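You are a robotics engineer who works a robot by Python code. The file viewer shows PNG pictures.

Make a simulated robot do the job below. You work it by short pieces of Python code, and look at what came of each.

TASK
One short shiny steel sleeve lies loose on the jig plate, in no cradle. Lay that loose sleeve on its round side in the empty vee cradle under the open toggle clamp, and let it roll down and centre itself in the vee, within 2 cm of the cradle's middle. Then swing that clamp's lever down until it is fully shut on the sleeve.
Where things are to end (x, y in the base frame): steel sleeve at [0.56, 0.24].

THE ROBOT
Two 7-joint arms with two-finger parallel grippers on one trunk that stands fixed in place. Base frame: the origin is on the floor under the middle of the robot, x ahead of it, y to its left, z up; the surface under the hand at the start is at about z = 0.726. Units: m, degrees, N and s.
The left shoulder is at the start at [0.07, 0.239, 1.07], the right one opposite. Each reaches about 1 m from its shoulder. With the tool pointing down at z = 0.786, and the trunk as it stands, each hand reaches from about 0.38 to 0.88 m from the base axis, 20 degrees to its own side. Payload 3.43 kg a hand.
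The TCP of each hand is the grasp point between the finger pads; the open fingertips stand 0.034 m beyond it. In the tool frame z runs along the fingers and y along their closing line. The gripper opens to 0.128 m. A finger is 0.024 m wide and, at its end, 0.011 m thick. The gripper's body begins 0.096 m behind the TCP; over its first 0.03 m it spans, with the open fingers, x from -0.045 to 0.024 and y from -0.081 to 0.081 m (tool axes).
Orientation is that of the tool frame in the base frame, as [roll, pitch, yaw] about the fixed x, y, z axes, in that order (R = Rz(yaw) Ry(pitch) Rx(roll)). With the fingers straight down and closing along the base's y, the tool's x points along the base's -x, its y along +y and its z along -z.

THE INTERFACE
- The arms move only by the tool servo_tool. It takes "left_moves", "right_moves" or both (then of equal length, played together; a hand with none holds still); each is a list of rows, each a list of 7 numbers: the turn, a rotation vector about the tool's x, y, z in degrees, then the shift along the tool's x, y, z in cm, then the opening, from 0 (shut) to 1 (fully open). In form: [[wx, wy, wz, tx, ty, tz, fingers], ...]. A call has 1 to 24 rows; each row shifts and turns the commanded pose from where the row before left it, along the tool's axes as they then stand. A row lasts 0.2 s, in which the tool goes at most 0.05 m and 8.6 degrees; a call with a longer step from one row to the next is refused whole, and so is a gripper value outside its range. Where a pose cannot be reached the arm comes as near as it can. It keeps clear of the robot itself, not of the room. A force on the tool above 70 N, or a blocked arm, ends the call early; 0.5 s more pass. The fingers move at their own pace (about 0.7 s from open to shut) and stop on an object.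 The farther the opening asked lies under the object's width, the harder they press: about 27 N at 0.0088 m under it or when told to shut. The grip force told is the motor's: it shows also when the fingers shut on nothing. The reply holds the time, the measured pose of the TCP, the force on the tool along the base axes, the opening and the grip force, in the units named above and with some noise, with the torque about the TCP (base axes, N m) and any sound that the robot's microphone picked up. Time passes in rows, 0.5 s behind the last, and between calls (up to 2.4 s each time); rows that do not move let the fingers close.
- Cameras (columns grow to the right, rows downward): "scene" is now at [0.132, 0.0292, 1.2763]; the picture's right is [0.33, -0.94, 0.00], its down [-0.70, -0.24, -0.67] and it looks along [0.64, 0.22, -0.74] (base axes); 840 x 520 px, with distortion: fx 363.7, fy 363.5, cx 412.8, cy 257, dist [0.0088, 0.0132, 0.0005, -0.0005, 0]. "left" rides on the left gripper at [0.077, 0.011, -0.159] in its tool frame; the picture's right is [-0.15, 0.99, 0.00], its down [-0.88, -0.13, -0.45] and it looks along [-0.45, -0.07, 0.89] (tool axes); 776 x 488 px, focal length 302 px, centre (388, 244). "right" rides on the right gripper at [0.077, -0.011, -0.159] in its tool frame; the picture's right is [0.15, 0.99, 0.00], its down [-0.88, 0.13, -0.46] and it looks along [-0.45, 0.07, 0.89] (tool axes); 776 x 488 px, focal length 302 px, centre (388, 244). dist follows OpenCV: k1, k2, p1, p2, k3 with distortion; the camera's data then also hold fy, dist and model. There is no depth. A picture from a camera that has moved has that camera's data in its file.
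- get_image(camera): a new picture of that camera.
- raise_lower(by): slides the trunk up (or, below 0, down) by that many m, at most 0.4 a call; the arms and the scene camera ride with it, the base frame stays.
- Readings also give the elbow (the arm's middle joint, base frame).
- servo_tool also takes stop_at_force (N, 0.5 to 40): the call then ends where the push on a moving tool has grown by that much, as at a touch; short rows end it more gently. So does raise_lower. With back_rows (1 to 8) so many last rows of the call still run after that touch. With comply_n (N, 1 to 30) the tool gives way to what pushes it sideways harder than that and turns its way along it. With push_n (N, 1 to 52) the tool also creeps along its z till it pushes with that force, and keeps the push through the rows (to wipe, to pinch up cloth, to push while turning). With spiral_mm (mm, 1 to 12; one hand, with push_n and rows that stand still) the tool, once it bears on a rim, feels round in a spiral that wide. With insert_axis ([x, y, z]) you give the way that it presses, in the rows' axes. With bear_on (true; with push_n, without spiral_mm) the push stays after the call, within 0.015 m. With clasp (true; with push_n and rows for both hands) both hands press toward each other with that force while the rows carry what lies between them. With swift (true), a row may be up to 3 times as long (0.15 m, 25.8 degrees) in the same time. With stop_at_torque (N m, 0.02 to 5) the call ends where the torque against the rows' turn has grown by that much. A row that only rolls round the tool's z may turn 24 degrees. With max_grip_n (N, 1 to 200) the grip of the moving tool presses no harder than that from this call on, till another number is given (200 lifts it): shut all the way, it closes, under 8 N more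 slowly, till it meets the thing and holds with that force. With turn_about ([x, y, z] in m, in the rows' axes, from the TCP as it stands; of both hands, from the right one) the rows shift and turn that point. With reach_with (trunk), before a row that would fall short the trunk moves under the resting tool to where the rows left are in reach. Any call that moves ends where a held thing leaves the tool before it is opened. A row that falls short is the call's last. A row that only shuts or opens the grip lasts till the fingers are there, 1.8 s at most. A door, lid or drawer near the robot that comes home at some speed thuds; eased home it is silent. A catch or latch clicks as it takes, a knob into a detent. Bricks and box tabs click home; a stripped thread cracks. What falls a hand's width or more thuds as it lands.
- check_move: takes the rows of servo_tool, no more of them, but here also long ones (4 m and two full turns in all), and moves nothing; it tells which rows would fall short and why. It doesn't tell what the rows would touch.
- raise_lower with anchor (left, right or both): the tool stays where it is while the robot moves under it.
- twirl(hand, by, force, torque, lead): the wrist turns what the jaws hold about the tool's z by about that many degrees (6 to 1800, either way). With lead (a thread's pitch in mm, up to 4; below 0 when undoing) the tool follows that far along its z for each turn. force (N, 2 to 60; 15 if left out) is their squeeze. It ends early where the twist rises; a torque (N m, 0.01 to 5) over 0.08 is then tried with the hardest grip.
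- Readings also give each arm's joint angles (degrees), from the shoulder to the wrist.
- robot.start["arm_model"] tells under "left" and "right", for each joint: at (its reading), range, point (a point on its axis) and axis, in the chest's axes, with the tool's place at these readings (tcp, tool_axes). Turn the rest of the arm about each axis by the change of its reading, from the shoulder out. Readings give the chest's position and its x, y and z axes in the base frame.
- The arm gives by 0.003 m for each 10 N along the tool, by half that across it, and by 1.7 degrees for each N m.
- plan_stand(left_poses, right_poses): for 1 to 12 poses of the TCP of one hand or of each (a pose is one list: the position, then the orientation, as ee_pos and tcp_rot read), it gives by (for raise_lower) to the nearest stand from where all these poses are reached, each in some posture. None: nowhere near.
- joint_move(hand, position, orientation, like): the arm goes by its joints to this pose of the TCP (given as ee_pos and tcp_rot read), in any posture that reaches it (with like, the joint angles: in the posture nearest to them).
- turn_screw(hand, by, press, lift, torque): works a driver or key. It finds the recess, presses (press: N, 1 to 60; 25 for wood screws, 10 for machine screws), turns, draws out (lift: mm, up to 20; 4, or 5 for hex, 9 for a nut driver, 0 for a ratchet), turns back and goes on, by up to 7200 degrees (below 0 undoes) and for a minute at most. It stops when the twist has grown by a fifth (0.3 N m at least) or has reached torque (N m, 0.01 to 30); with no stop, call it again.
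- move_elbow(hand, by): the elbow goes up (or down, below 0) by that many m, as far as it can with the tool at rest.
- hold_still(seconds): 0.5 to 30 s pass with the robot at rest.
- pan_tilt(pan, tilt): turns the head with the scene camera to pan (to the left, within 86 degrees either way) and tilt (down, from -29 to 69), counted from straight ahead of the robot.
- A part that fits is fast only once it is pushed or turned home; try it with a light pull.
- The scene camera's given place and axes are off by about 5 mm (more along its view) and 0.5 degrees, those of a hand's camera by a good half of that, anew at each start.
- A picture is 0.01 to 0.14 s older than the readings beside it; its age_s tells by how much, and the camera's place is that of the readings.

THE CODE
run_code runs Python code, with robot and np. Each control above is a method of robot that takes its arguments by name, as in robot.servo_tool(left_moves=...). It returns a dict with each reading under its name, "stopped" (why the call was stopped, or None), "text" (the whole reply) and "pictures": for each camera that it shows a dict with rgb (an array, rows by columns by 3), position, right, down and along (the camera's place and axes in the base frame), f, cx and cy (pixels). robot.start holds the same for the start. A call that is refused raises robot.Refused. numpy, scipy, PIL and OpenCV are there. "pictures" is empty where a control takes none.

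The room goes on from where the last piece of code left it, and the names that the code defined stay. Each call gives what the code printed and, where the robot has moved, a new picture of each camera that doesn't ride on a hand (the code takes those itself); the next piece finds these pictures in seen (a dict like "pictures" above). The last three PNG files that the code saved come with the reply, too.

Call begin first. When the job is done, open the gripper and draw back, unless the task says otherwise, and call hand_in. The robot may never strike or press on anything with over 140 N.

Request:
begin()

```text
The code runs in /workdir/runs/start0.
t: 0.0
left_ee_pos: [0.4793, 0.4819, 1.1247]
left_tcp_rot: [-179.9, -0.2, 179.9]
left_ft_force: [0.4, 0.5, 0.4]
left_moment: [0.02, 0.01, 0.01]
left_finger_gap: 0.1283
left_finger_force: 0.0
left_joint angles: [-11.3, 126.9, 23.7, 98.3, 126.9, -92.8, 20.8]
left_elbow: [0.1524, 0.5765, 1.3263]
right_ee_pos: [0.6683, 0.0203, 1.0645]
right_tcp_rot: [-179.8, -0.1, -180.0]
right_ft_force: [0.6, -0.9, -1.2]
right_moment: [-0.01, 0.03, -0.01]
right_finger_gap: 0.1283
right_finger_force: 0.0
right_joint angles: [104.5, 4.5, -75.8, 62.9, -83.7, 109.9, -118.7]
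right_elbow: [0.4843, -0.2435, 1.1828]
trunk travel left (down, up): [-0.55, 0.39]
chest position: [0.0036, 0.0018, 1.0693]
chest axes: [[1.0, -0.0002, -0.0038], [0.0002, 1.0, -0.0018], [0.0038, 0.0018, 1.0]]
head pan, tilt: [19.2, 47.4]
at 0 s; pictures: scene
```

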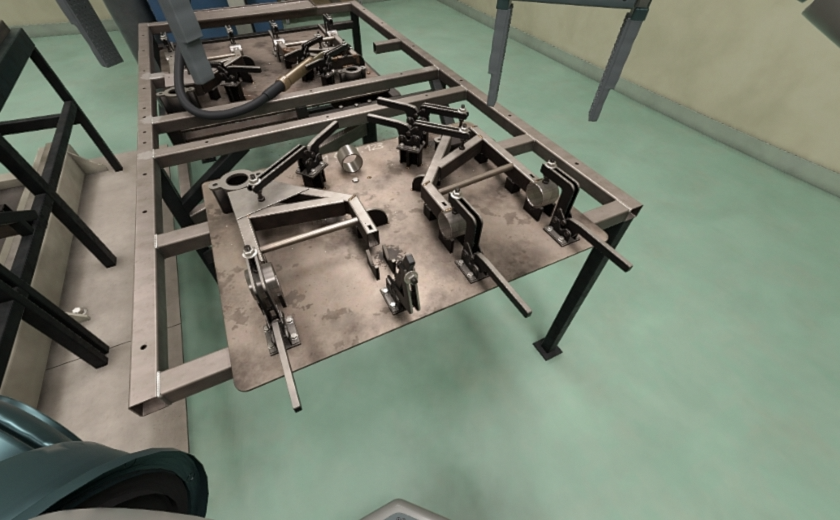

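```python
from PIL import Image
import cv2
print(robot.start.keys())
for c in ['scene','left','right']:
    r=robot.get_image(camera=c)
    p=r['pictures'][c]
    print({k:v for k,v in p.items() if k!='rgb'})
    im=Image.fromarray(p['rgb'])
    if c=='scene':
        im=im.crop((190,80,660,420)).resize((1410,1020),Image.LANCZOS)
    else: im=im.resize((im.width*3//2,im.height*3//2),Image.LANCZOS)
    im.save(c+'.png')
print(robot.start['arm_model'])
```

```text
dict_keys(['stopped', 'text', 't', 'left_ee_pos', 'left_tcp_rot', 'left_ft_force', 'left_moment', 'left_finger_gap', 'left_finger_force', 'left_joint angles', 'left_elbow', 'right_ee_pos', 'right_tcp_rot', 'right_ft_force', 'right_moment', 'right_finger_gap', 'right_finger_force', 'right_joint angles', 'right_elbow', 'trunk travel left (down, up)', 'chest position', 'chest axes', 'head pan, tilt', 'pictures', 'arm_model'])
{'position': array([0.132 , 0.0292, 1.2763]), 'right': array([ 3.290e-01, -9.443e-01,  5.000e-04]), 'down': array([-0.6981, -0.2436, -0.6733]), 'along': array([ 0.6359,  0.2212, -0.7394]), 'f': 363.7, 'cx': 412.8, 'cy': 257.0, 'fy': 363.5, 'dist': array([ 0.0088,  0.0132,  0.0005, -0.0005,  0.    ]), 'model': 'radial', 'age_s': 0.033}
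{'position': array([0.4016, 0.4942, 1.2841]), 'right': array([ 0.1482,  0.989 , -0.0011]), 'down': array([ 0.8799, -0.1314,  0.4566]), 'along': array([ 0.4514, -0.0686, -0.8897]), 'f': 302.3, 'cx': 388.0, 'cy': 244.0, 'age_s': 0.029}
{'position': array([0.5917, 0.0101, 1.2235]), 'right': array([-1.474e-01,  9.891e-01, -7.000e-04]), 'down': array([0.8811, 0.1317, 0.454 ]), 'along': array([ 0.4492,  0.0664, -0.8909]), 'f': 302.3, 'cx': 388.0, 'cy': 244.0, 'age_s': 0.039}
{'left': {'at': [-11.25, 126.85, 23.72, 98.26, 126.94, -92.78, 20.77], 'range': [[-66.0, 170.0], [-23.0, 147.0], [-147.0, 147.0], [2.0, 144.0], [-164.0, 164.0], [-115.0, 115.0], [-172.0, 172.0]], 'point': [[0.0659, 0.1613, 0.0009], [0.0659, 0.2375, 0.0011], [0.0807, 0.3402, 0.0769], [0.1464, 0.5719, 0.2585], [0.2552, 0.5585, 0.284], [0.4689, 0.4775, 0.2964], [0.4693, 0.4777, 0.2414]], 'axis': [[0.0, -1.0, -0.0018], [0.9815, 0.0004, -0.1914], [-0.1148, -0.7991, -0.5902], [0.2546, 0.5506, -0.795], [-0.9338, 0.3537, -0.054], [-0.354, -0.9352, -0.0051], [-0.007, -0.0028, 1.0]], 'slides': [False, False, False, False, False, False, False], 'tcp': [0.4706, 0.4782, 0.0604], 'tool_axes': [[-1.0, -0.0006, -0.007], [-0.0006, 1.0, 0.0028], [0.007, 0.0028, -1.0]]}, 'right': {'at': [104.51, 4.5, -75.82, 62.88, -83.69, 109.88, -118.71], 'range': [[-66.0, 170.0], [-23.0, 147.0], [-147.0, 147.0], [2.0, 144.0], [-164.0, 164.0], [-115.0, 115.0], [-172.0, 172.0]], 'point': [[0.0659, -0.1653, 0.0003], [0.0659, -0.2414, 0.0002], [0.1898, -0.2516, 0.0327], [0.4793, -0.2437, 0.1171], [0.5556, -0.1717, 0.1578], [0.6585, 0.0169, 0.2368], [0.6589, 0.017, 0.1818]], 'axis': [[0.0, -1.0, -0.0018], [0.2542, 0.0018, -0.9672], [0.9642, -0.079, 0.2533], [-0.265, -0.246, 0.9323], [0.4497, 0.8238, 0.3452], [-0.8769, 0.4806, -0.0046], [0.0067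, 0.0026, -1.0]], 'slides': [False, False, False, False, False, False, False], 'tcp': [0.6601, 0.0175, 0.0008], 'tool_axes': [[-1.0, 0.0003, -0.0067], [0.0002, 1.0, 0.0026], [0.0067, 0.0026, -1.0]]}}
at 0 s; pictures: scene.png, left.png, right.png
```

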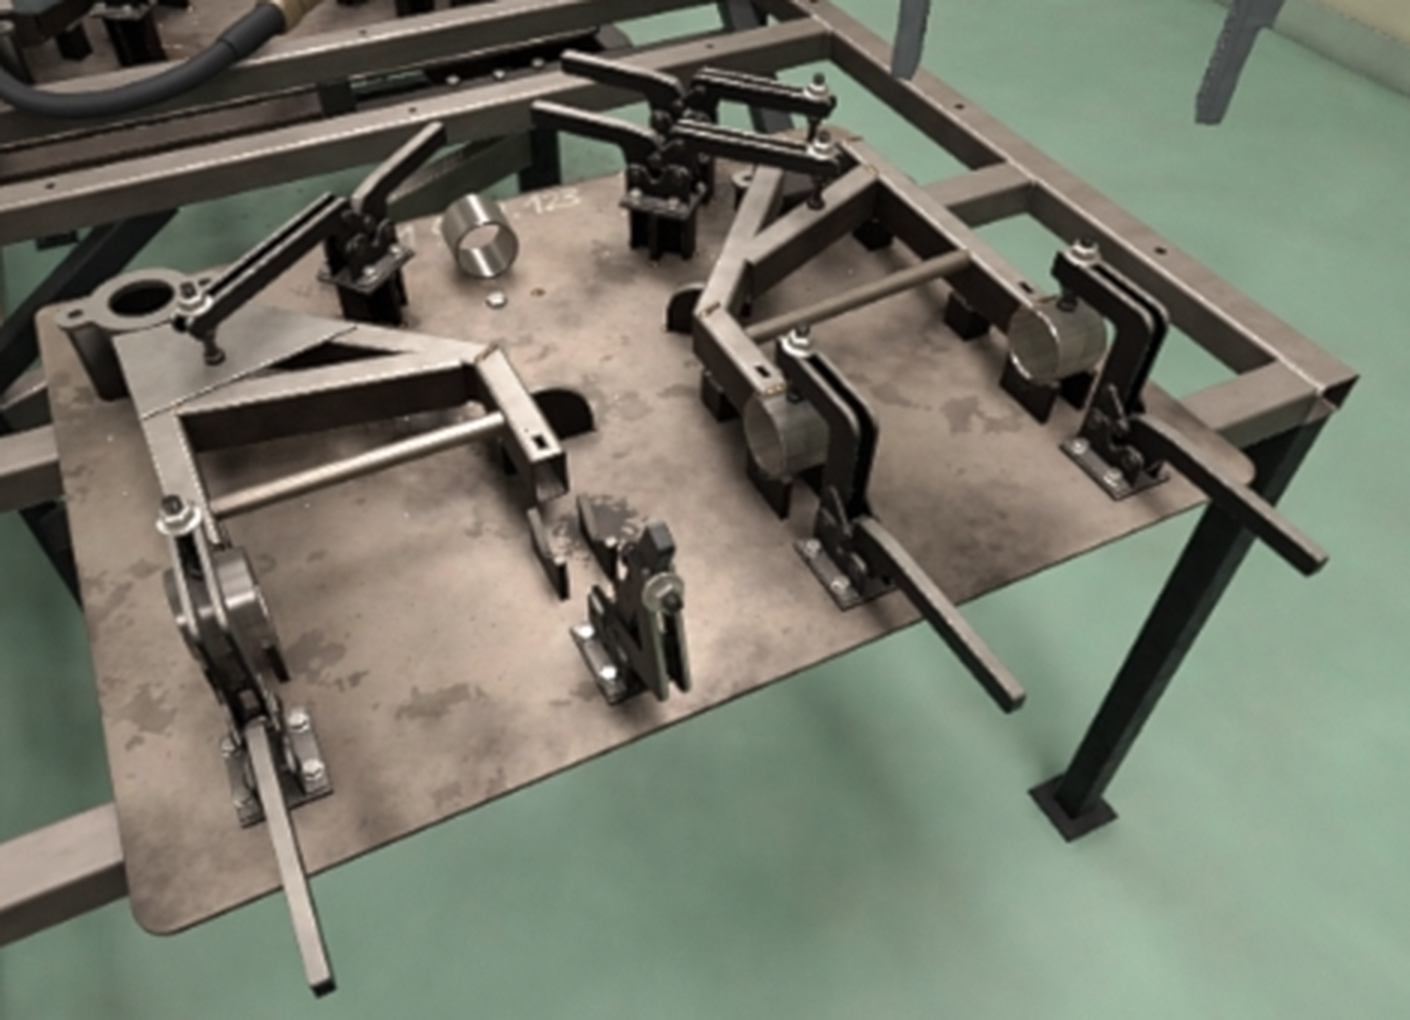

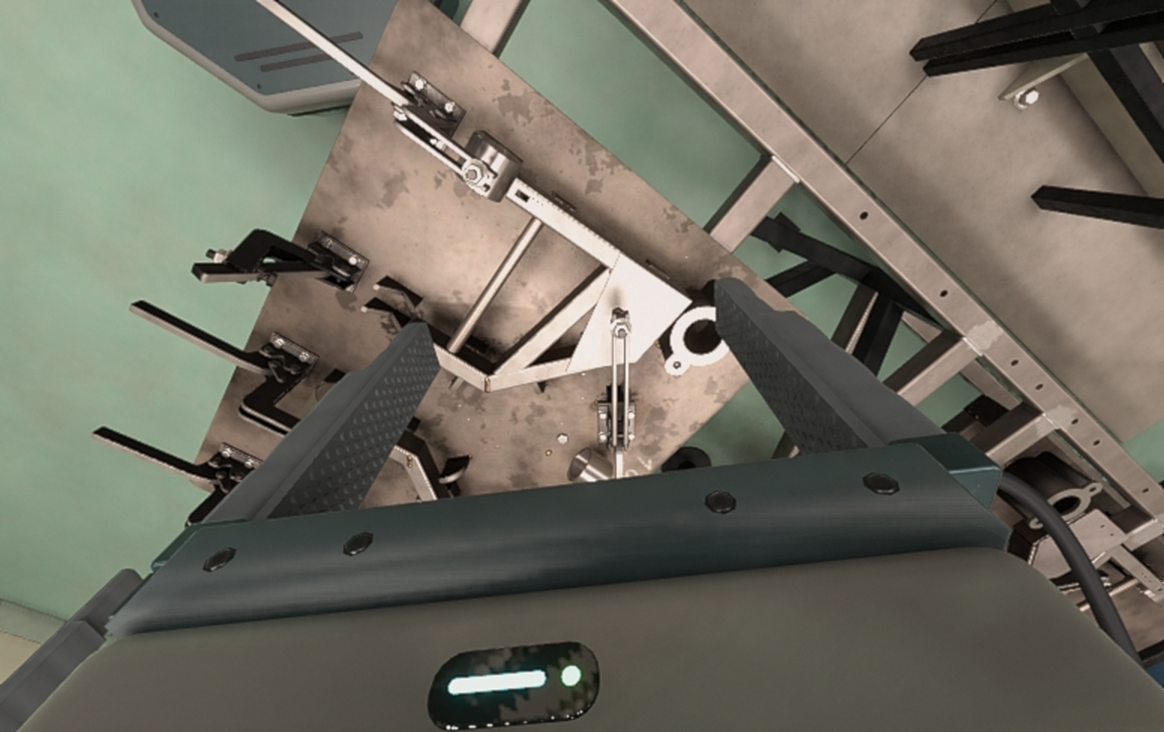

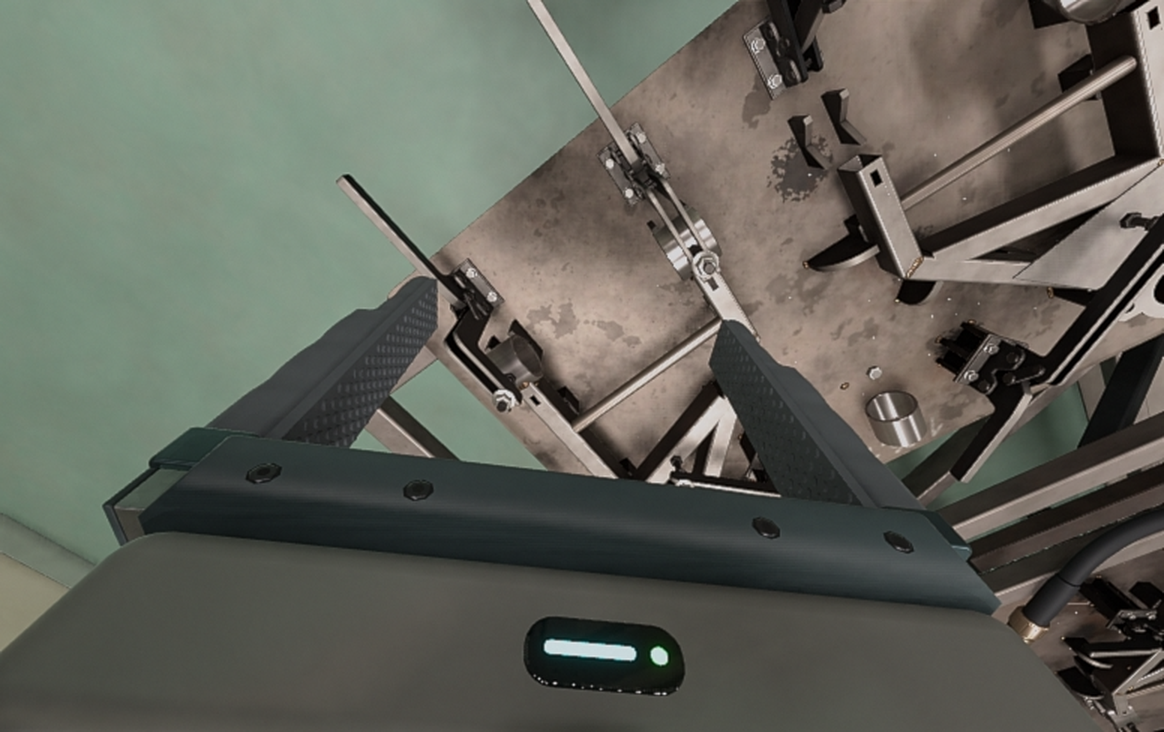

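```python
from scipy.spatial.transform import Rotation as Rot
from PIL import ImageDraw
np.set_printoptions(precision=4,suppress=True)
P={}
def snap(c,name=None):
    r=robot.get_image(camera=c); p=r['pictures'][c]
    if name: P[name]=p
    return p
def ray(p,u,v):
    f=p['f']; fy=p.get('fy',f)
    if 'dist' in p:
        K=np.array([[f,0,p['cx']],[0,fy,p['cy']],[0,0,1]])
        x,y=cv2.undistortPoints(np.array([[[u,v]]],float),K,np.array(p['dist']))[0,0]
    else:
        x=(u-p['cx'])/f; y=(v-p['cy'])/fy
    d=np.array(p['along'])+x*np.array(p['right'])+y*np.array(p['down'])
    return np.array(p['position']),d/np.linalg.norm(d)
def proj(p,X):
    X=np.atleast_2d(X)-np.array(p['position'])
    c=np.stack([X@p['right'],X@p['down'],X@p['along']],1)
    f=p['f']; fy=p.get('fy',f)
    K=np.array([[f,0,p['cx']],[0,fy,p['cy']],[0,0,1]])
    uv,_=cv2.projectPoints(c.astype(float),np.zeros(3),np.zeros(3),K,np.array(p.get('dist',np.zeros(5)),float))
    return uv[:,0]
def onz(p,u,v,z):
    o,d=ray(p,u,v); return o+d*(z-o[2])/d[2]
def tri(*obs):
    A=np.zeros((3,3));b=np.zeros(3);rs=[]
    for p,u,v in obs:
        o,d=ray(p,u,v);M=np.eye(3)-np.outer(d,d);A+=M;b+=M@o;rs.append((o,M))
    X=np.linalg.solve(A,b)
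    return X,[round(float(np.linalg.norm(M@(X-o))),4) for o,M in rs]
def crop(p,box,s,name,marks=None,gamma=1.0,grid=True):
    a=p['rgb']
    if gamma!=1: a=(255*(a/255.)**gamma).astype(np.uint8)
    im=Image.fromarray(a).crop(box); im=im.resize((int(im.width*s),int(im.height*s)),Image.BICUBIC)
    d=ImageDraw.Draw(im)
    if grid:
        st=10 if s>=6 else 20 if s>=3 else 50
        for u in range((box[0]//st+1)*st,box[2],st):
            x=(u-box[0]+.5)*s; d.line([(x,0),(x,8)],fill=(255,255,0)); d.text((x+2,8),str(u),fill=(255,255,0))
        for v in range((box[1]//st+1)*st,box[3],st):
            y=(v-box[1]+.5)*s; d.line([(0,y),(8,y)],fill=(255,255,0)); d.text((10,y-4),str(v),fill=(255,255,0))
    if marks is not None:
        for u,v in proj(p,np.array(marks)):
            x=(u-box[0]+.5)*s;y=(v-box[1]+.5)*s
            d.ellipse([x-2,y-2,x+2,y+2],fill=(255,0,0))
    im.save(name); return im
for c in ['scene','left','right']: snap(c,c+'0')
s0,l0,r0=P['scene0'],P['left0'],P['right0']
print('bolt',tri((s0,190+496/3,80+299/3),(l0,563/1.5,438/1.5),(r0,875/1.5,372/1.5)))
print('sleeve',tri((s0,190+480/3,80+236/3),(r0,895/1.5,419/1.5)))
print('lever tip open',tri((s0,190+657/3,80+535/3),(l0,198/1.5,270/1.5)))
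print('lever tip closed 3',tri((s0,190+1015/3,80+700/3),(l0,135/1.5,305/1.5)))
print('lever tip closed 4',tri((s0,190+1317/3,80+560/3),(l0,97/1.5,432/1.5),(r0,343/1.5,180/1.5)))
crop(s0,(350,220,450,330),9,'a.png',gamma=0.7)
crop(l0,(110,120,300,240),7,'b.png',gamma=0.7)
crop(r0,(470,0,620,140),7,'c.png',gamma=0.7)
```

```text
bolt (array([0.7948, 0.4068, 0.7343]), [0.005, 0.0007, 0.0046])
sleeve (array([0.846 , 0.4444, 0.7543]), [0.0048, 0.0048])
lever tip open (array([0.4565, 0.1475, 0.8947]), [0.0004, 0.0004])
lever tip closed 3 (array([ 0.498 , -0.0384,  0.7898]), [0.0011, 0.0011])
lever tip closed 4 (array([ 0.6566, -0.1945,  0.7888]), [0.0018, 0.0018, 0.002])
at 0 s; pictures: a.png, b.png, c.png
```

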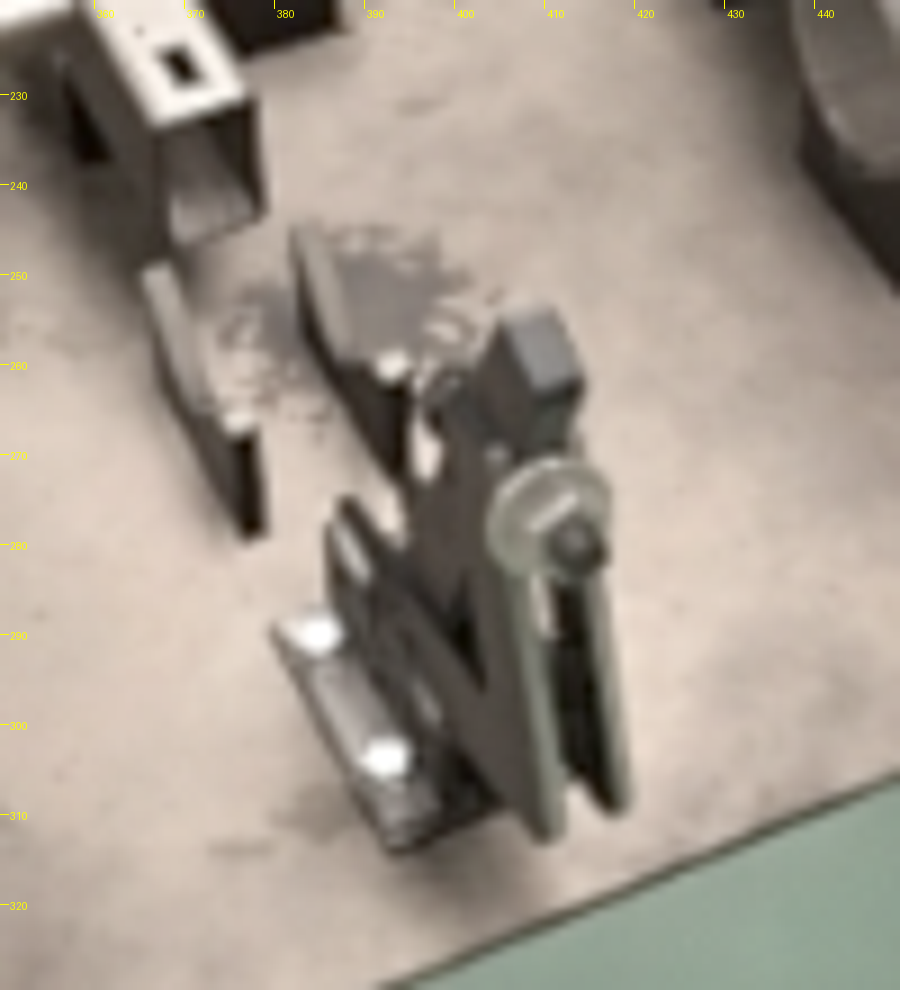

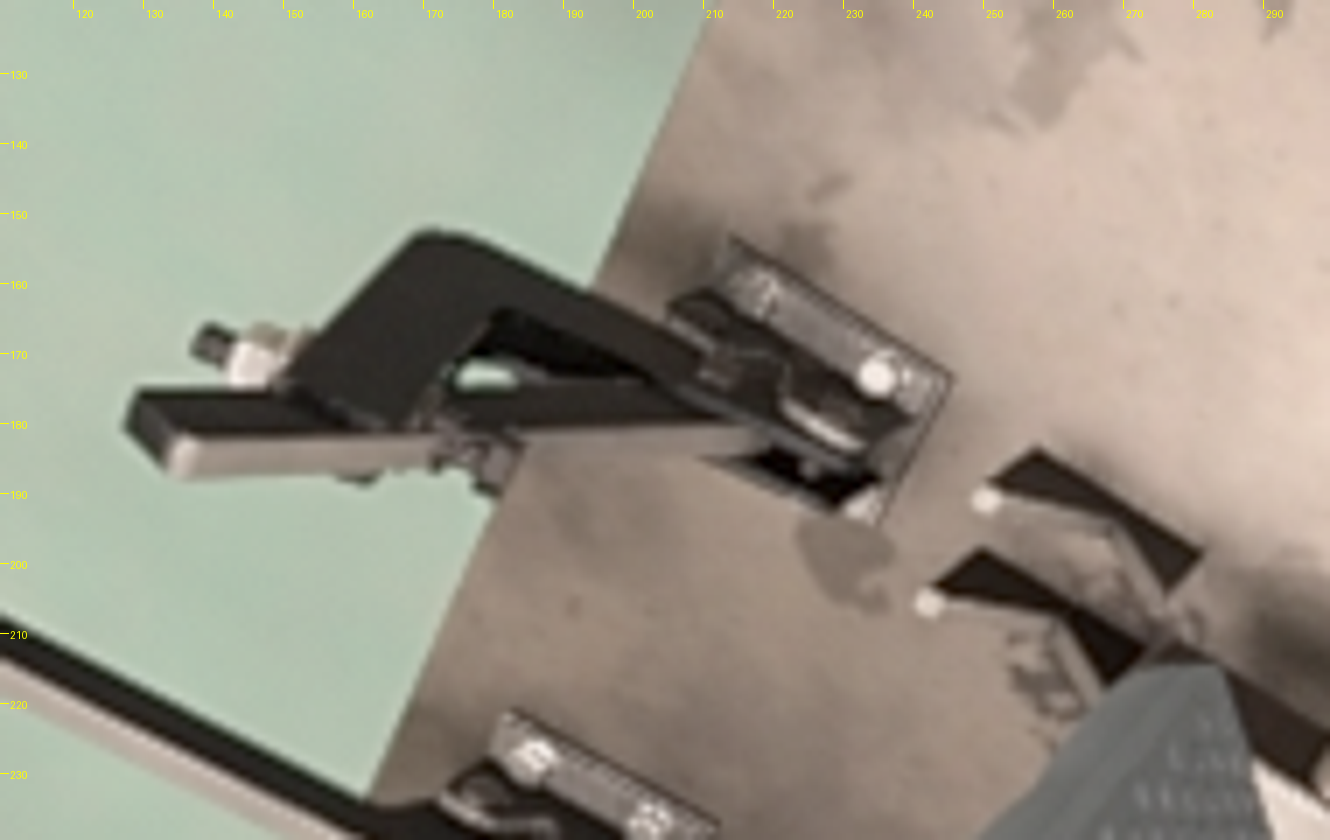

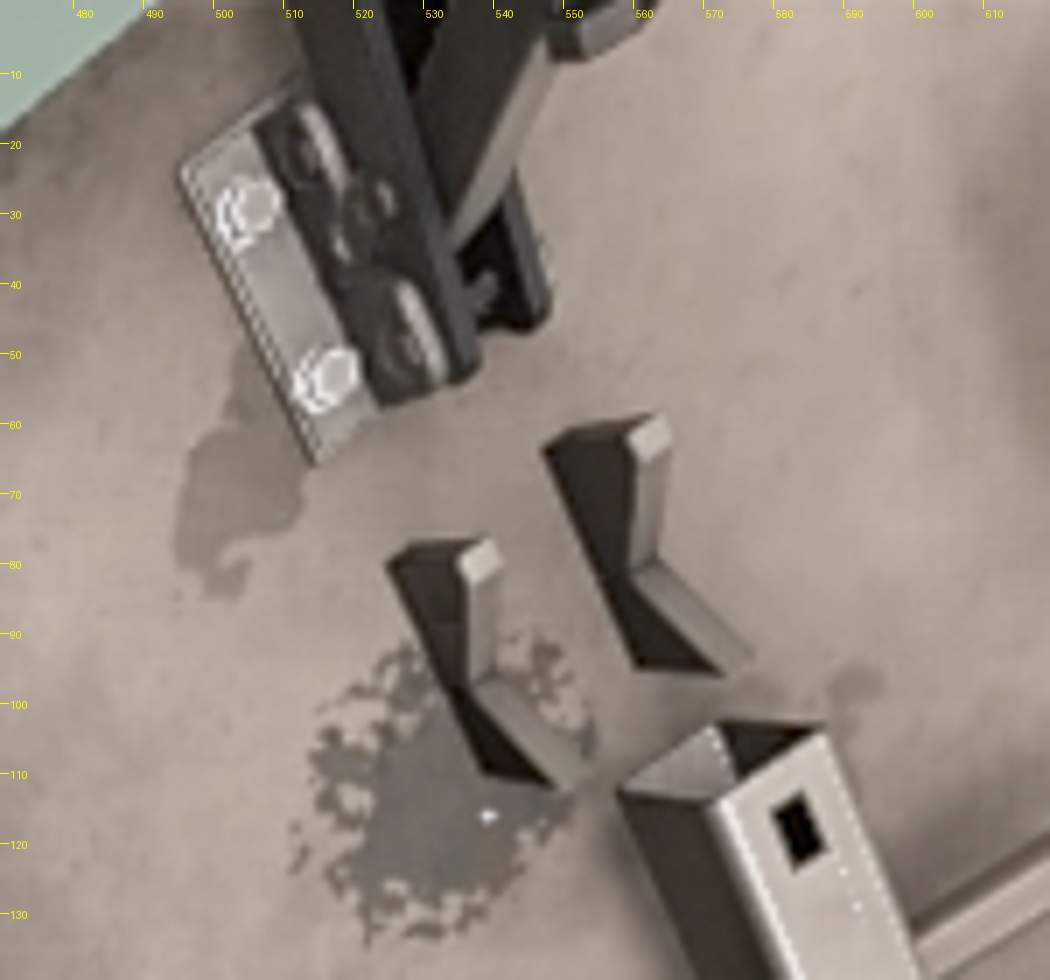

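```python
A=tri((s0,376,266),(l0,250,190.5),(r0,562.5,61.5));B=tri((s0,393,260),(l0,242,205.5),(r0,538,79.5))
print(A,B)
print('A bottom',tri((l0,268.5,195.5),(r0,561.5,81)))
print('B bottom',tri((l0,260.5,208.5),(r0,538,97)))
print('A far',tri((s0,366.5,249.5),(r0,574.5,94.5)))
print('B far',tri((s0,383,245.5),(r0,551,111)))
print('base corner',tri((s0,379.5,289),(l0,245.5,173)))
print('base corner',tri((s0,393,314),(l0,213.5,153)))
print('base corner',tri((r0,514,65.5),(l0,234.5,194)))
print('base corner',onz(r0,494.5,24,0.73))
print('tube top',tri((s0,367,233),(r0,586.5,104)),tri((s0,377,230),(r0,572.5,113.5)))
print('spindle top',tri((s0,413.5,280),(l0,138,168.5)))
crop(s0,(300,110,400,210),9,'a.png',gamma=0.8)
crop(r0,(550,220,670,320),9,'b.png',gamma=0.8)
```

```text
(array([0.524 , 0.232 , 0.7691]), [0.0052, 0.002, 0.0045]) (array([0.5483, 0.208 , 0.7692]), [0.0051, 0.002, 0.0043])
A bottom (array([0.544 , 0.2479, 0.7428]), [0.001, 0.001])
B bottom (array([0.5676, 0.2236, 0.7407]), [0.0015, 0.0015])
A far (array([0.5599, 0.2684, 0.7631]), [0.0053, 0.0053])
B far (array([0.5843, 0.2452, 0.7594]), [0.0041, 0.0041])
base corner (array([0.4964, 0.2204, 0.7423]), [0.0004, 0.0004])
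base corner (array([0.4545, 0.1774, 0.7414]), [0.0005, 0.0005])
base corner (array([0.5346, 0.1799, 0.7314]), [0.0009, 0.0009])
base corner [0.4931 0.139  0.73  ]
tube top (array([0.5704, 0.2689, 0.7977]), [0.0049, 0.0049]) (array([0.5837, 0.2546, 0.7987]), [0.0043, 0.0043])
spindle top (array([0.4465, 0.1366, 0.8629]), [0.0012, 0.0012])
at 0 s; pictures: a.png, b.png
```

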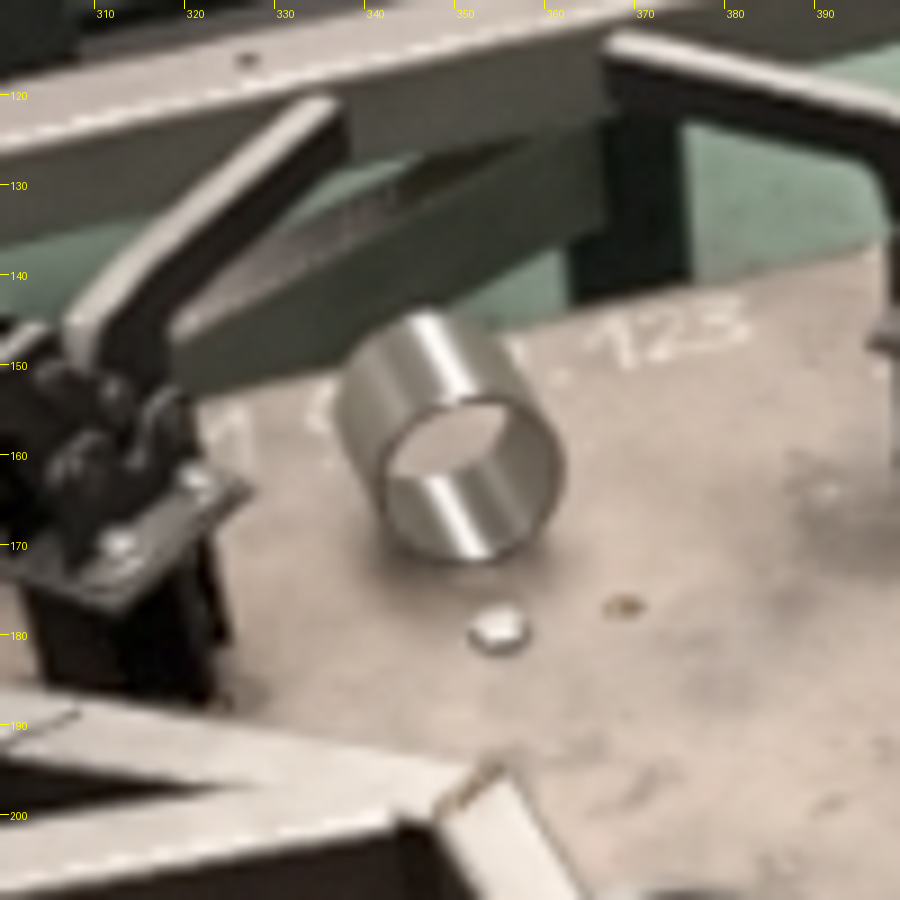

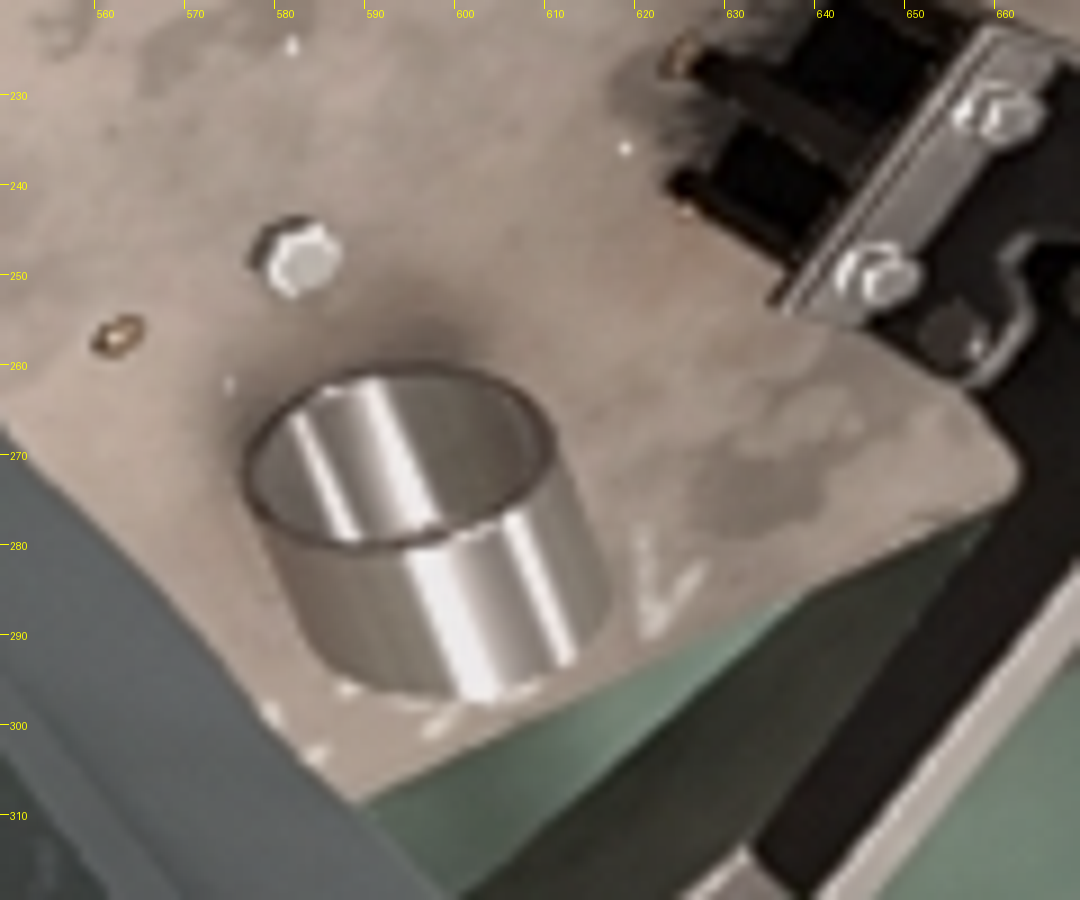

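```python
last={'r':robot.start}
def upd(r):
    last['r']=r; return r
def pose(h,r=None):
    r=r or last['r']
    return np.array(r[h+'_ee_pos'],float),Rot.from_euler('xyz',r[h+'_tcp_rot'],degrees=True)
def rpy(R): return [float(x) for x in R.as_euler('xyz',degrees=True)]
def mkrows(p0,R0,wps,g,step=0.03,astep=6):
    rows=[]
    for wp in wps:
        p1,R1=np.array(wp[0],float),wp[1]
        gg=wp[2] if len(wp)>2 else g
        rv=(R0.inv()*R1).as_rotvec()
        n=max(1,int(np.ceil(max(np.linalg.norm(p1-p0)/step,np.degrees(np.linalg.norm(rv))/astep))))
        Rc=R0
        for i in range(n):
            t=Rc.inv().apply((p1-p0)/n)*100
            rows.append([*map(float,np.degrees(rv/n)),*map(float,t),float(gg)])
            Rc=Rc*Rot.from_rotvec(rv/n)
        p0,R0=p1,R1
    return rows
def show(r,h='left'):
    print('t',r.get('t'),'stop',r['stopped'],'pos',r[h+'_ee_pos'],'rot',r[h+'_tcp_rot'],'F',r[h+'_ft_force'],'M',r[h+'_moment'],'gap',r[h+'_finger_gap'],'gf',r[h+'_finger_force'],'q',r[h+'_joint angles'],'elbow',r[h+'_elbow'])
    for ln in r['text'].split('\n'):
        if not ln.startswith(('left_','right_','t:','trunk travel','chest','head pan')): print('   |',ln)
G={'left':1.0,'right':1.0}
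def go(h,wps,g=None,step=0.03,astep=6,**kw):
    if g is not None: G[h]=g
    p0,R0=pose(h)
    rows=mkrows(p0,R0,wps,G[h],step,astep)
    for i in range(0,len(rows),24):
        r=upd(robot.servo_tool(**{h+'_moves':rows[i:i+24]},**kw))
        if r['stopped']: break
    show(r,h); return r
def chk(h,wps):
    p0,R0=pose(h)
    rows=mkrows(p0,R0,wps,G[h],10,170)
    r=robot.check_move(**{h+'_moves':rows}); print(r['text'] if isinstance(r,dict) and 'text' in r else r)
def toolR(z,y):
    z=np.array(z,float);z/=np.linalg.norm(z);y=np.array(y,float);y-=z*(y@z);y/=np.linalg.norm(y)
    return Rot.from_matrix(np.stack([np.cross(y,z),y,z],1))
def Rdown(yaw): # yaw 0: tool y along base +y, camera on the robot's side
    a=np.radians(yaw); return toolR([0,0,-1],[-np.sin(a),np.cos(a),0])
chk('left',[([0.72,0.44,1.0],Rdown(0))])
go('left',[([0.72,0.44,1.0],Rdown(0))])
l1=snap('left','l1')
crop(l1,(0,0,776,488),1.6,'a.png',gamma=0.9)
```

```text
every row is in reach
t 2.9 stop None pos [0.7205, 0.4403, 0.9994] rot [-179.9, -0.2, 179.9] F [-0.2, 0.6, -0.4] M [-0.01, 0.02, 0.0] gap 0.1283 gf 0.0 q [-53.5, 145.6, 36.8, 60.3, 130.7, -81.6, 8.7] elbow [0.3793, 0.4652, 1.2669]
   | left joints allow a turn about the tool's z of: [180.0, -160.0]
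at 3 s; pictures: scene, a.png
```

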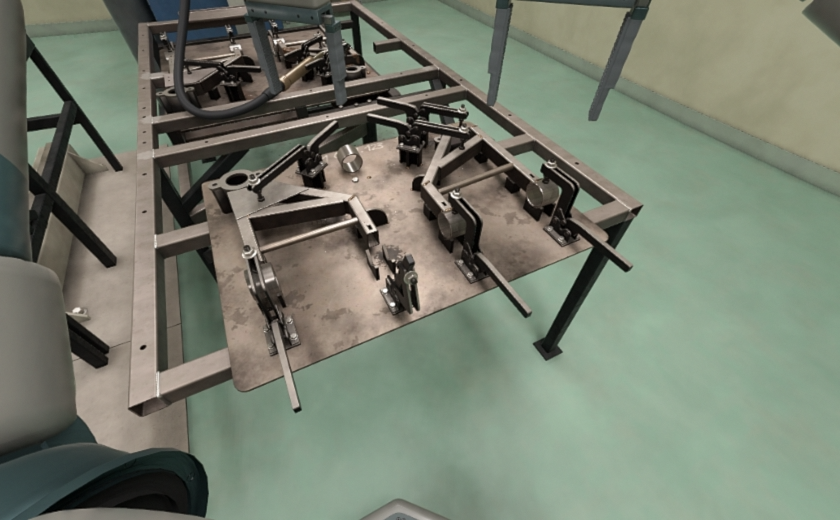

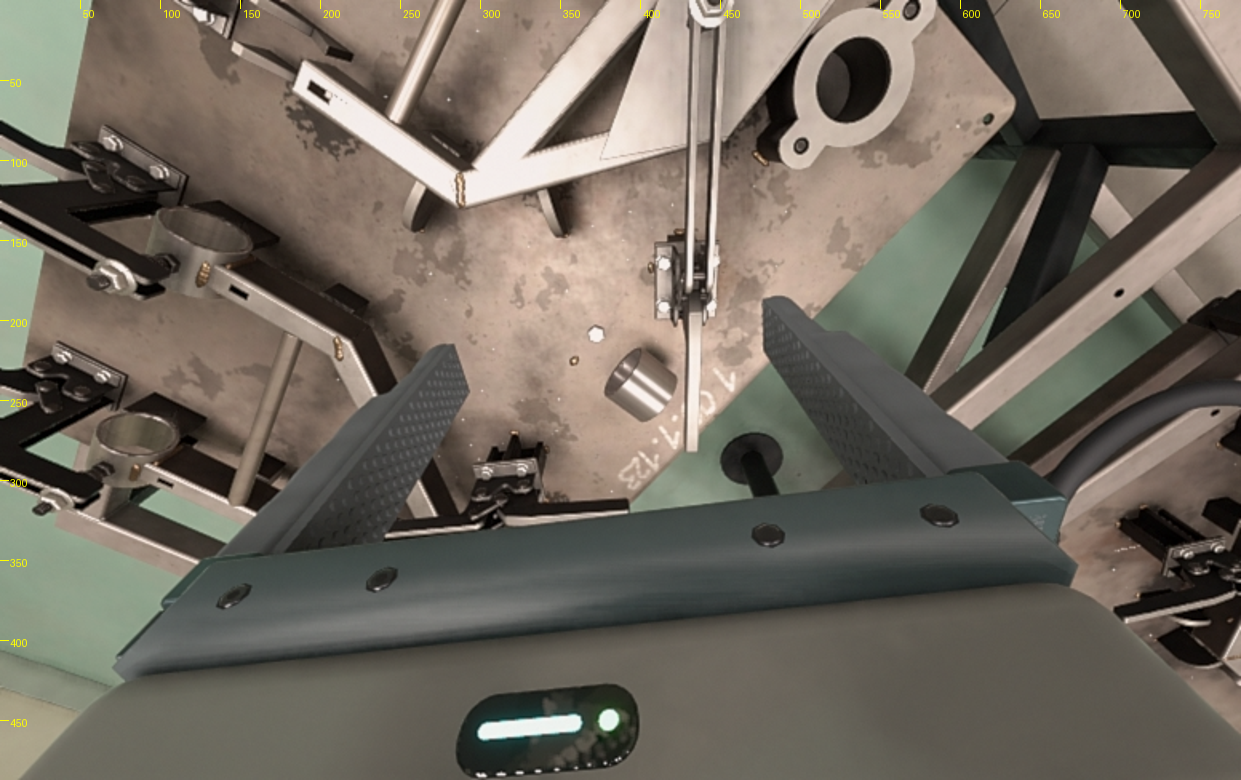

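```python
go('left',[([0.72,0.33,1.0],Rdown(0))])
l2=snap('left','l2')
crop(l2,(0,0,776,488),1.6,'a.png',gamma=0.9)
crop(l1,(360,190,460,300),9,'b.png',gamma=0.9)
crop(l2,(430,160,560,290),8,'c.png',gamma=0.9)
```

```text
t 5.2 stop None pos [0.7203, 0.3293, 1.0005] rot [179.7, 0.5, -179.8] F [-0.1, 0.2, 0.3] M [-0.01, 0.0, -0.03] gap 0.1283 gf 0.0 q [-59.3, 146.3, 57.6, 68.8, 117.8, -86.4, 27.1] elbow [0.4005, 0.4538, 1.2467]
   | left joints allow a turn about the tool's z of: [200.0, -140.0]
at 5 s; pictures: scene, a.png, b.png, c.png
```

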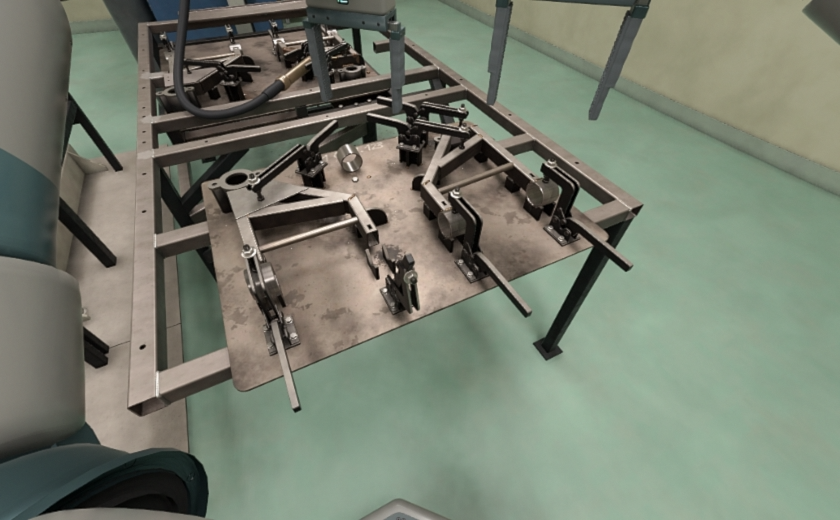

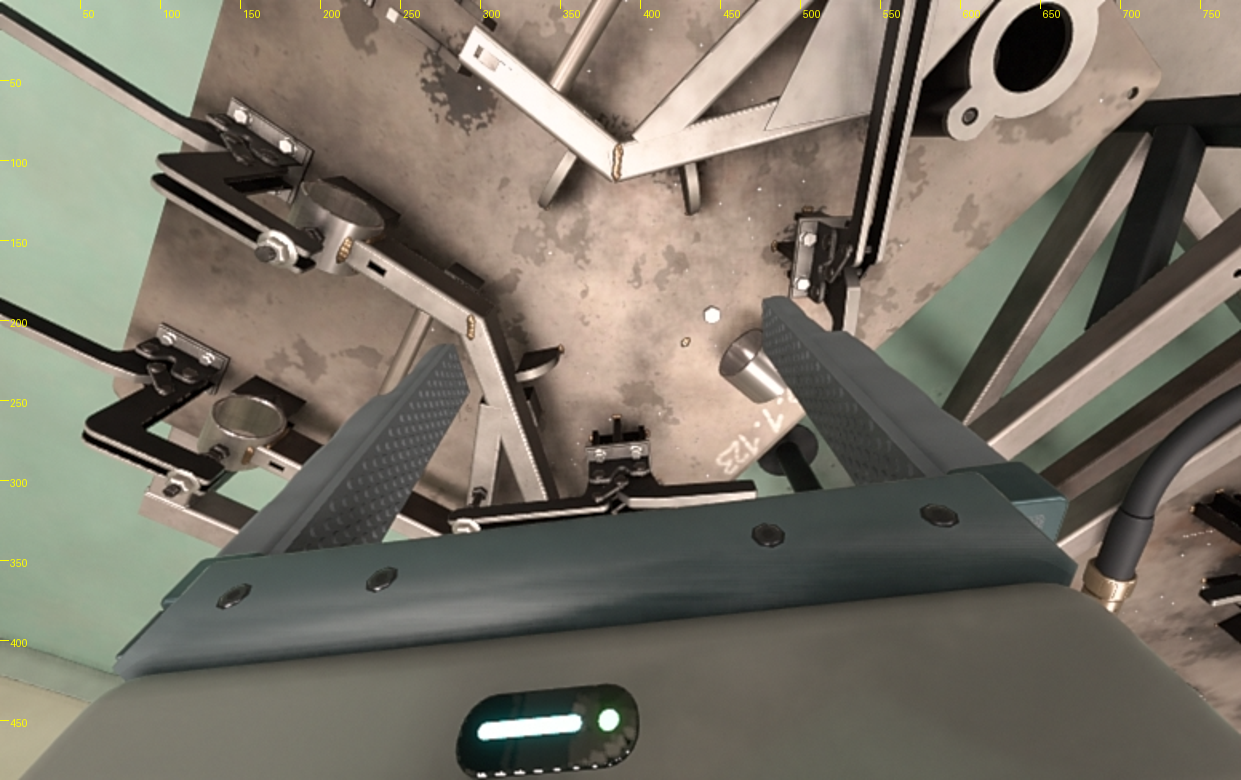

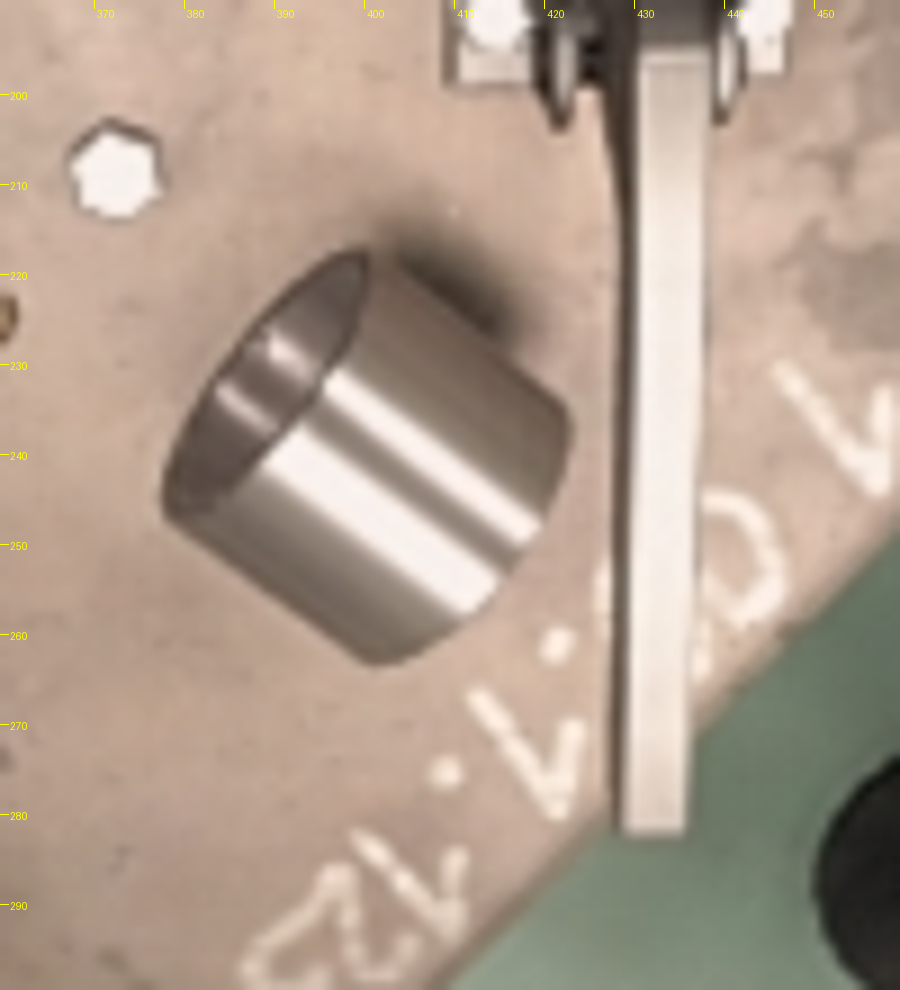

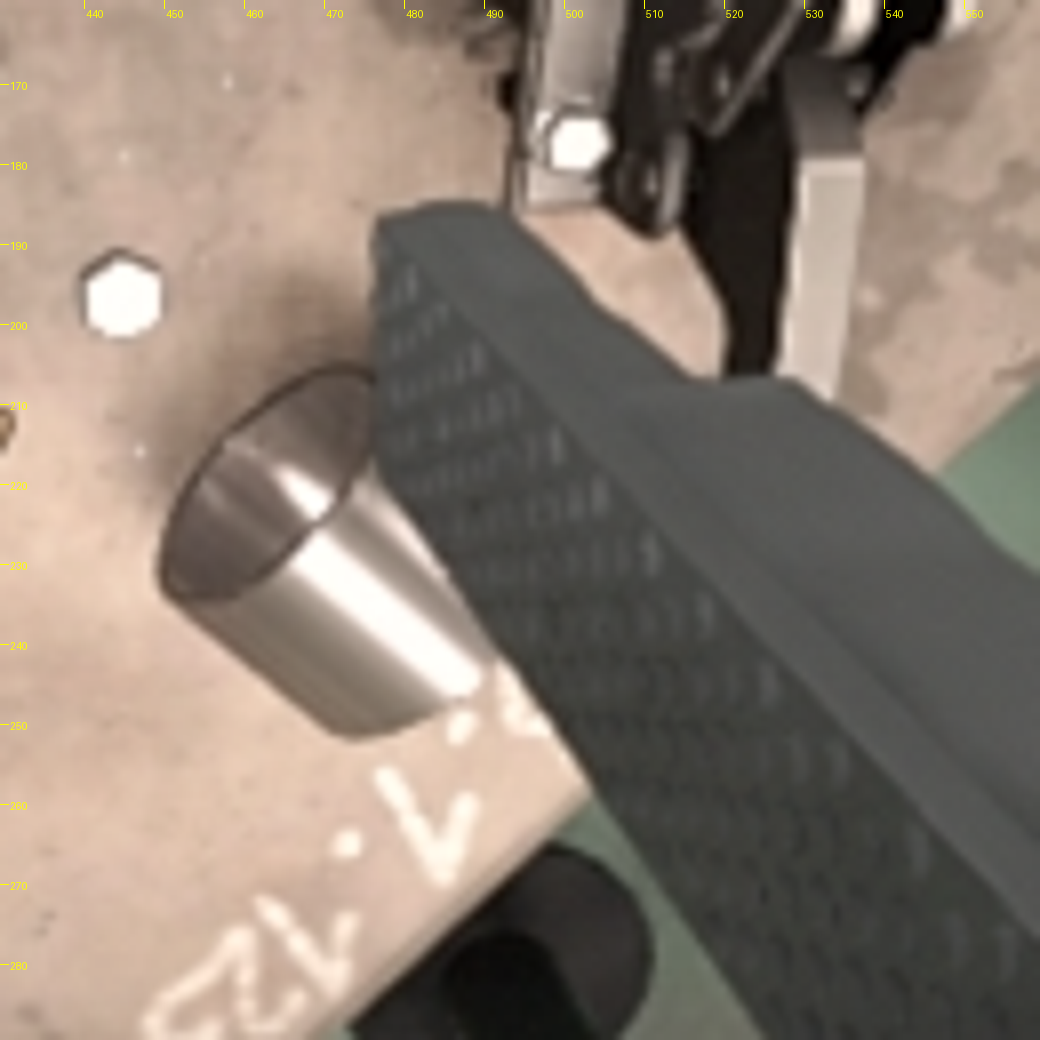

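```python
print('bolt',tri((l1,372.3,208.8),(l2,444.5,196.7)),tri((l1,372.3,208.8),(l2,444.5,196.7),(l0,563/1.5,438/1.5),(r0,583,248.5)))
print('dot',tri((l1,408.8,275.2),(l2,472.5,264.8)))
print('dot2',tri((l1,421,261),(l2,486.7,250.2)))
print('lever L knee',tri((l1,434,194.5),(l2,533,179.3)))
print('lever L tip',tri((l1,432,282),(s0,335,120.5)))
print('lever R tip',tri((l1,628/1.6,505/1.6),(l2,755/1.6,487/1.6),(s0,367.5,114)))
print('clamp L bolt',tri((l1,414.5,191.5),(l2,502,177)))
from scipy.optimize import least_squares
def circ(c,a,r,n=360):
    a=np.array(a,float);e1=np.cross(a,[0,0,1.]);e1/=np.linalg.norm(e1);e2=np.cross(e1,a)
    t=np.linspace(0,2*np.pi,n,endpoint=False)[:,None]
    return c+r*(np.cos(t)*e1+np.sin(t)*e2)
def cyl(x):
    c=np.array(x[:3]);a=np.array([np.cos(x[3]),np.sin(x[3]),0]);return circ(c-a*x[5]/2,a,x[4]),circ(c+a*x[5]/2,a,x[4])
obs=[(l1,0,[(400.3,218.5),(398,216.9),(390,222.5),(383,231.5),(377.4,243),(378.2,247),(389,239.5),(396,230.5)]),
(l1,1,[(422.8,237),(421.5,243),(418,250),(411,258.3),(402,263.2)]),
(l2,0,[(472,204.6),(462,209.5),(453,219),(448.8,230),(455,234.7),(463,231),(471,223.5)]),
(l2,1,[(474,252),(480,250.3),(489,245.5)]),
(r0,0,[(576.3,272),(582,264.3),(596,259.5),(606,261.5),(611,268),(605,276.5),(590,280.7),(580,278)]),
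(r0,1,[(587,294),(602,297.5),(612,293),(617.3,285)])]
def res(x):
    C=cyl(x);o=[]
    for p,k,pts in obs:
        uv=proj(p,C[k])
        for q in pts:o.append(np.linalg.norm(uv-q,axis=1).min()*(0.3 if p is r0 else 1))
    return o
f=least_squares(res,[0.846,0.444,0.754,0.8,0.027,0.042],diff_step=1e-3,x_scale=[1,1,1,30,1,1])
print(f.x,np.degrees(f.x[3]),np.round(f.fun,1))
sl=f.x
crop(l1,(360,190,460,300),9,'b.png',marks=np.vstack(cyl(sl))[::10])
crop(l2,(430,160,560,290),8,'c.png',marks=np.vstack(cyl(sl))[::10])
```

```text
bolt (array([0.8   , 0.4044, 0.7259]), [0.0007, 0.0007]) (array([0.7982, 0.4047, 0.7294]), [0.0011, 0.0009, 0.0007, 0.0013])
dot (array([0.9307, 0.4453, 0.7198]), [0.0008, 0.0008])
dot2 (array([0.9048, 0.4688, 0.7211]), [0.0008, 0.0008])
lever L knee (array([0.7564, 0.4876, 0.8289]), [0.0004, 0.0004])
lever L tip (array([0.8561, 0.4759, 0.8523]), [0.003, 0.003])
lever R tip (array([0.9053, 0.4157, 0.8513]), [0.0033, 0.0039, 0.0022])
clamp L bolt (array([0.7628, 0.468 , 0.7865]), [0.0008, 0.0008])
[0.8463 0.4398 0.7502 0.7335 0.0275 0.0441] 42.0241675737598 [0.4 0.7 0.2 0.4 0.2 0.8 0.5 0.5 0.4 0.  0.4 0.5 0.4 0.3 0.4 0.6 0.2 0.5
 0.3 0.1 0.2 0.8 0.3 0.3 0.  0.3 0.4 0.3 0.2 0.4 0.5 0.5 0.2 0.3 0.2]
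at 5 s; pictures: b.png, c.png
```

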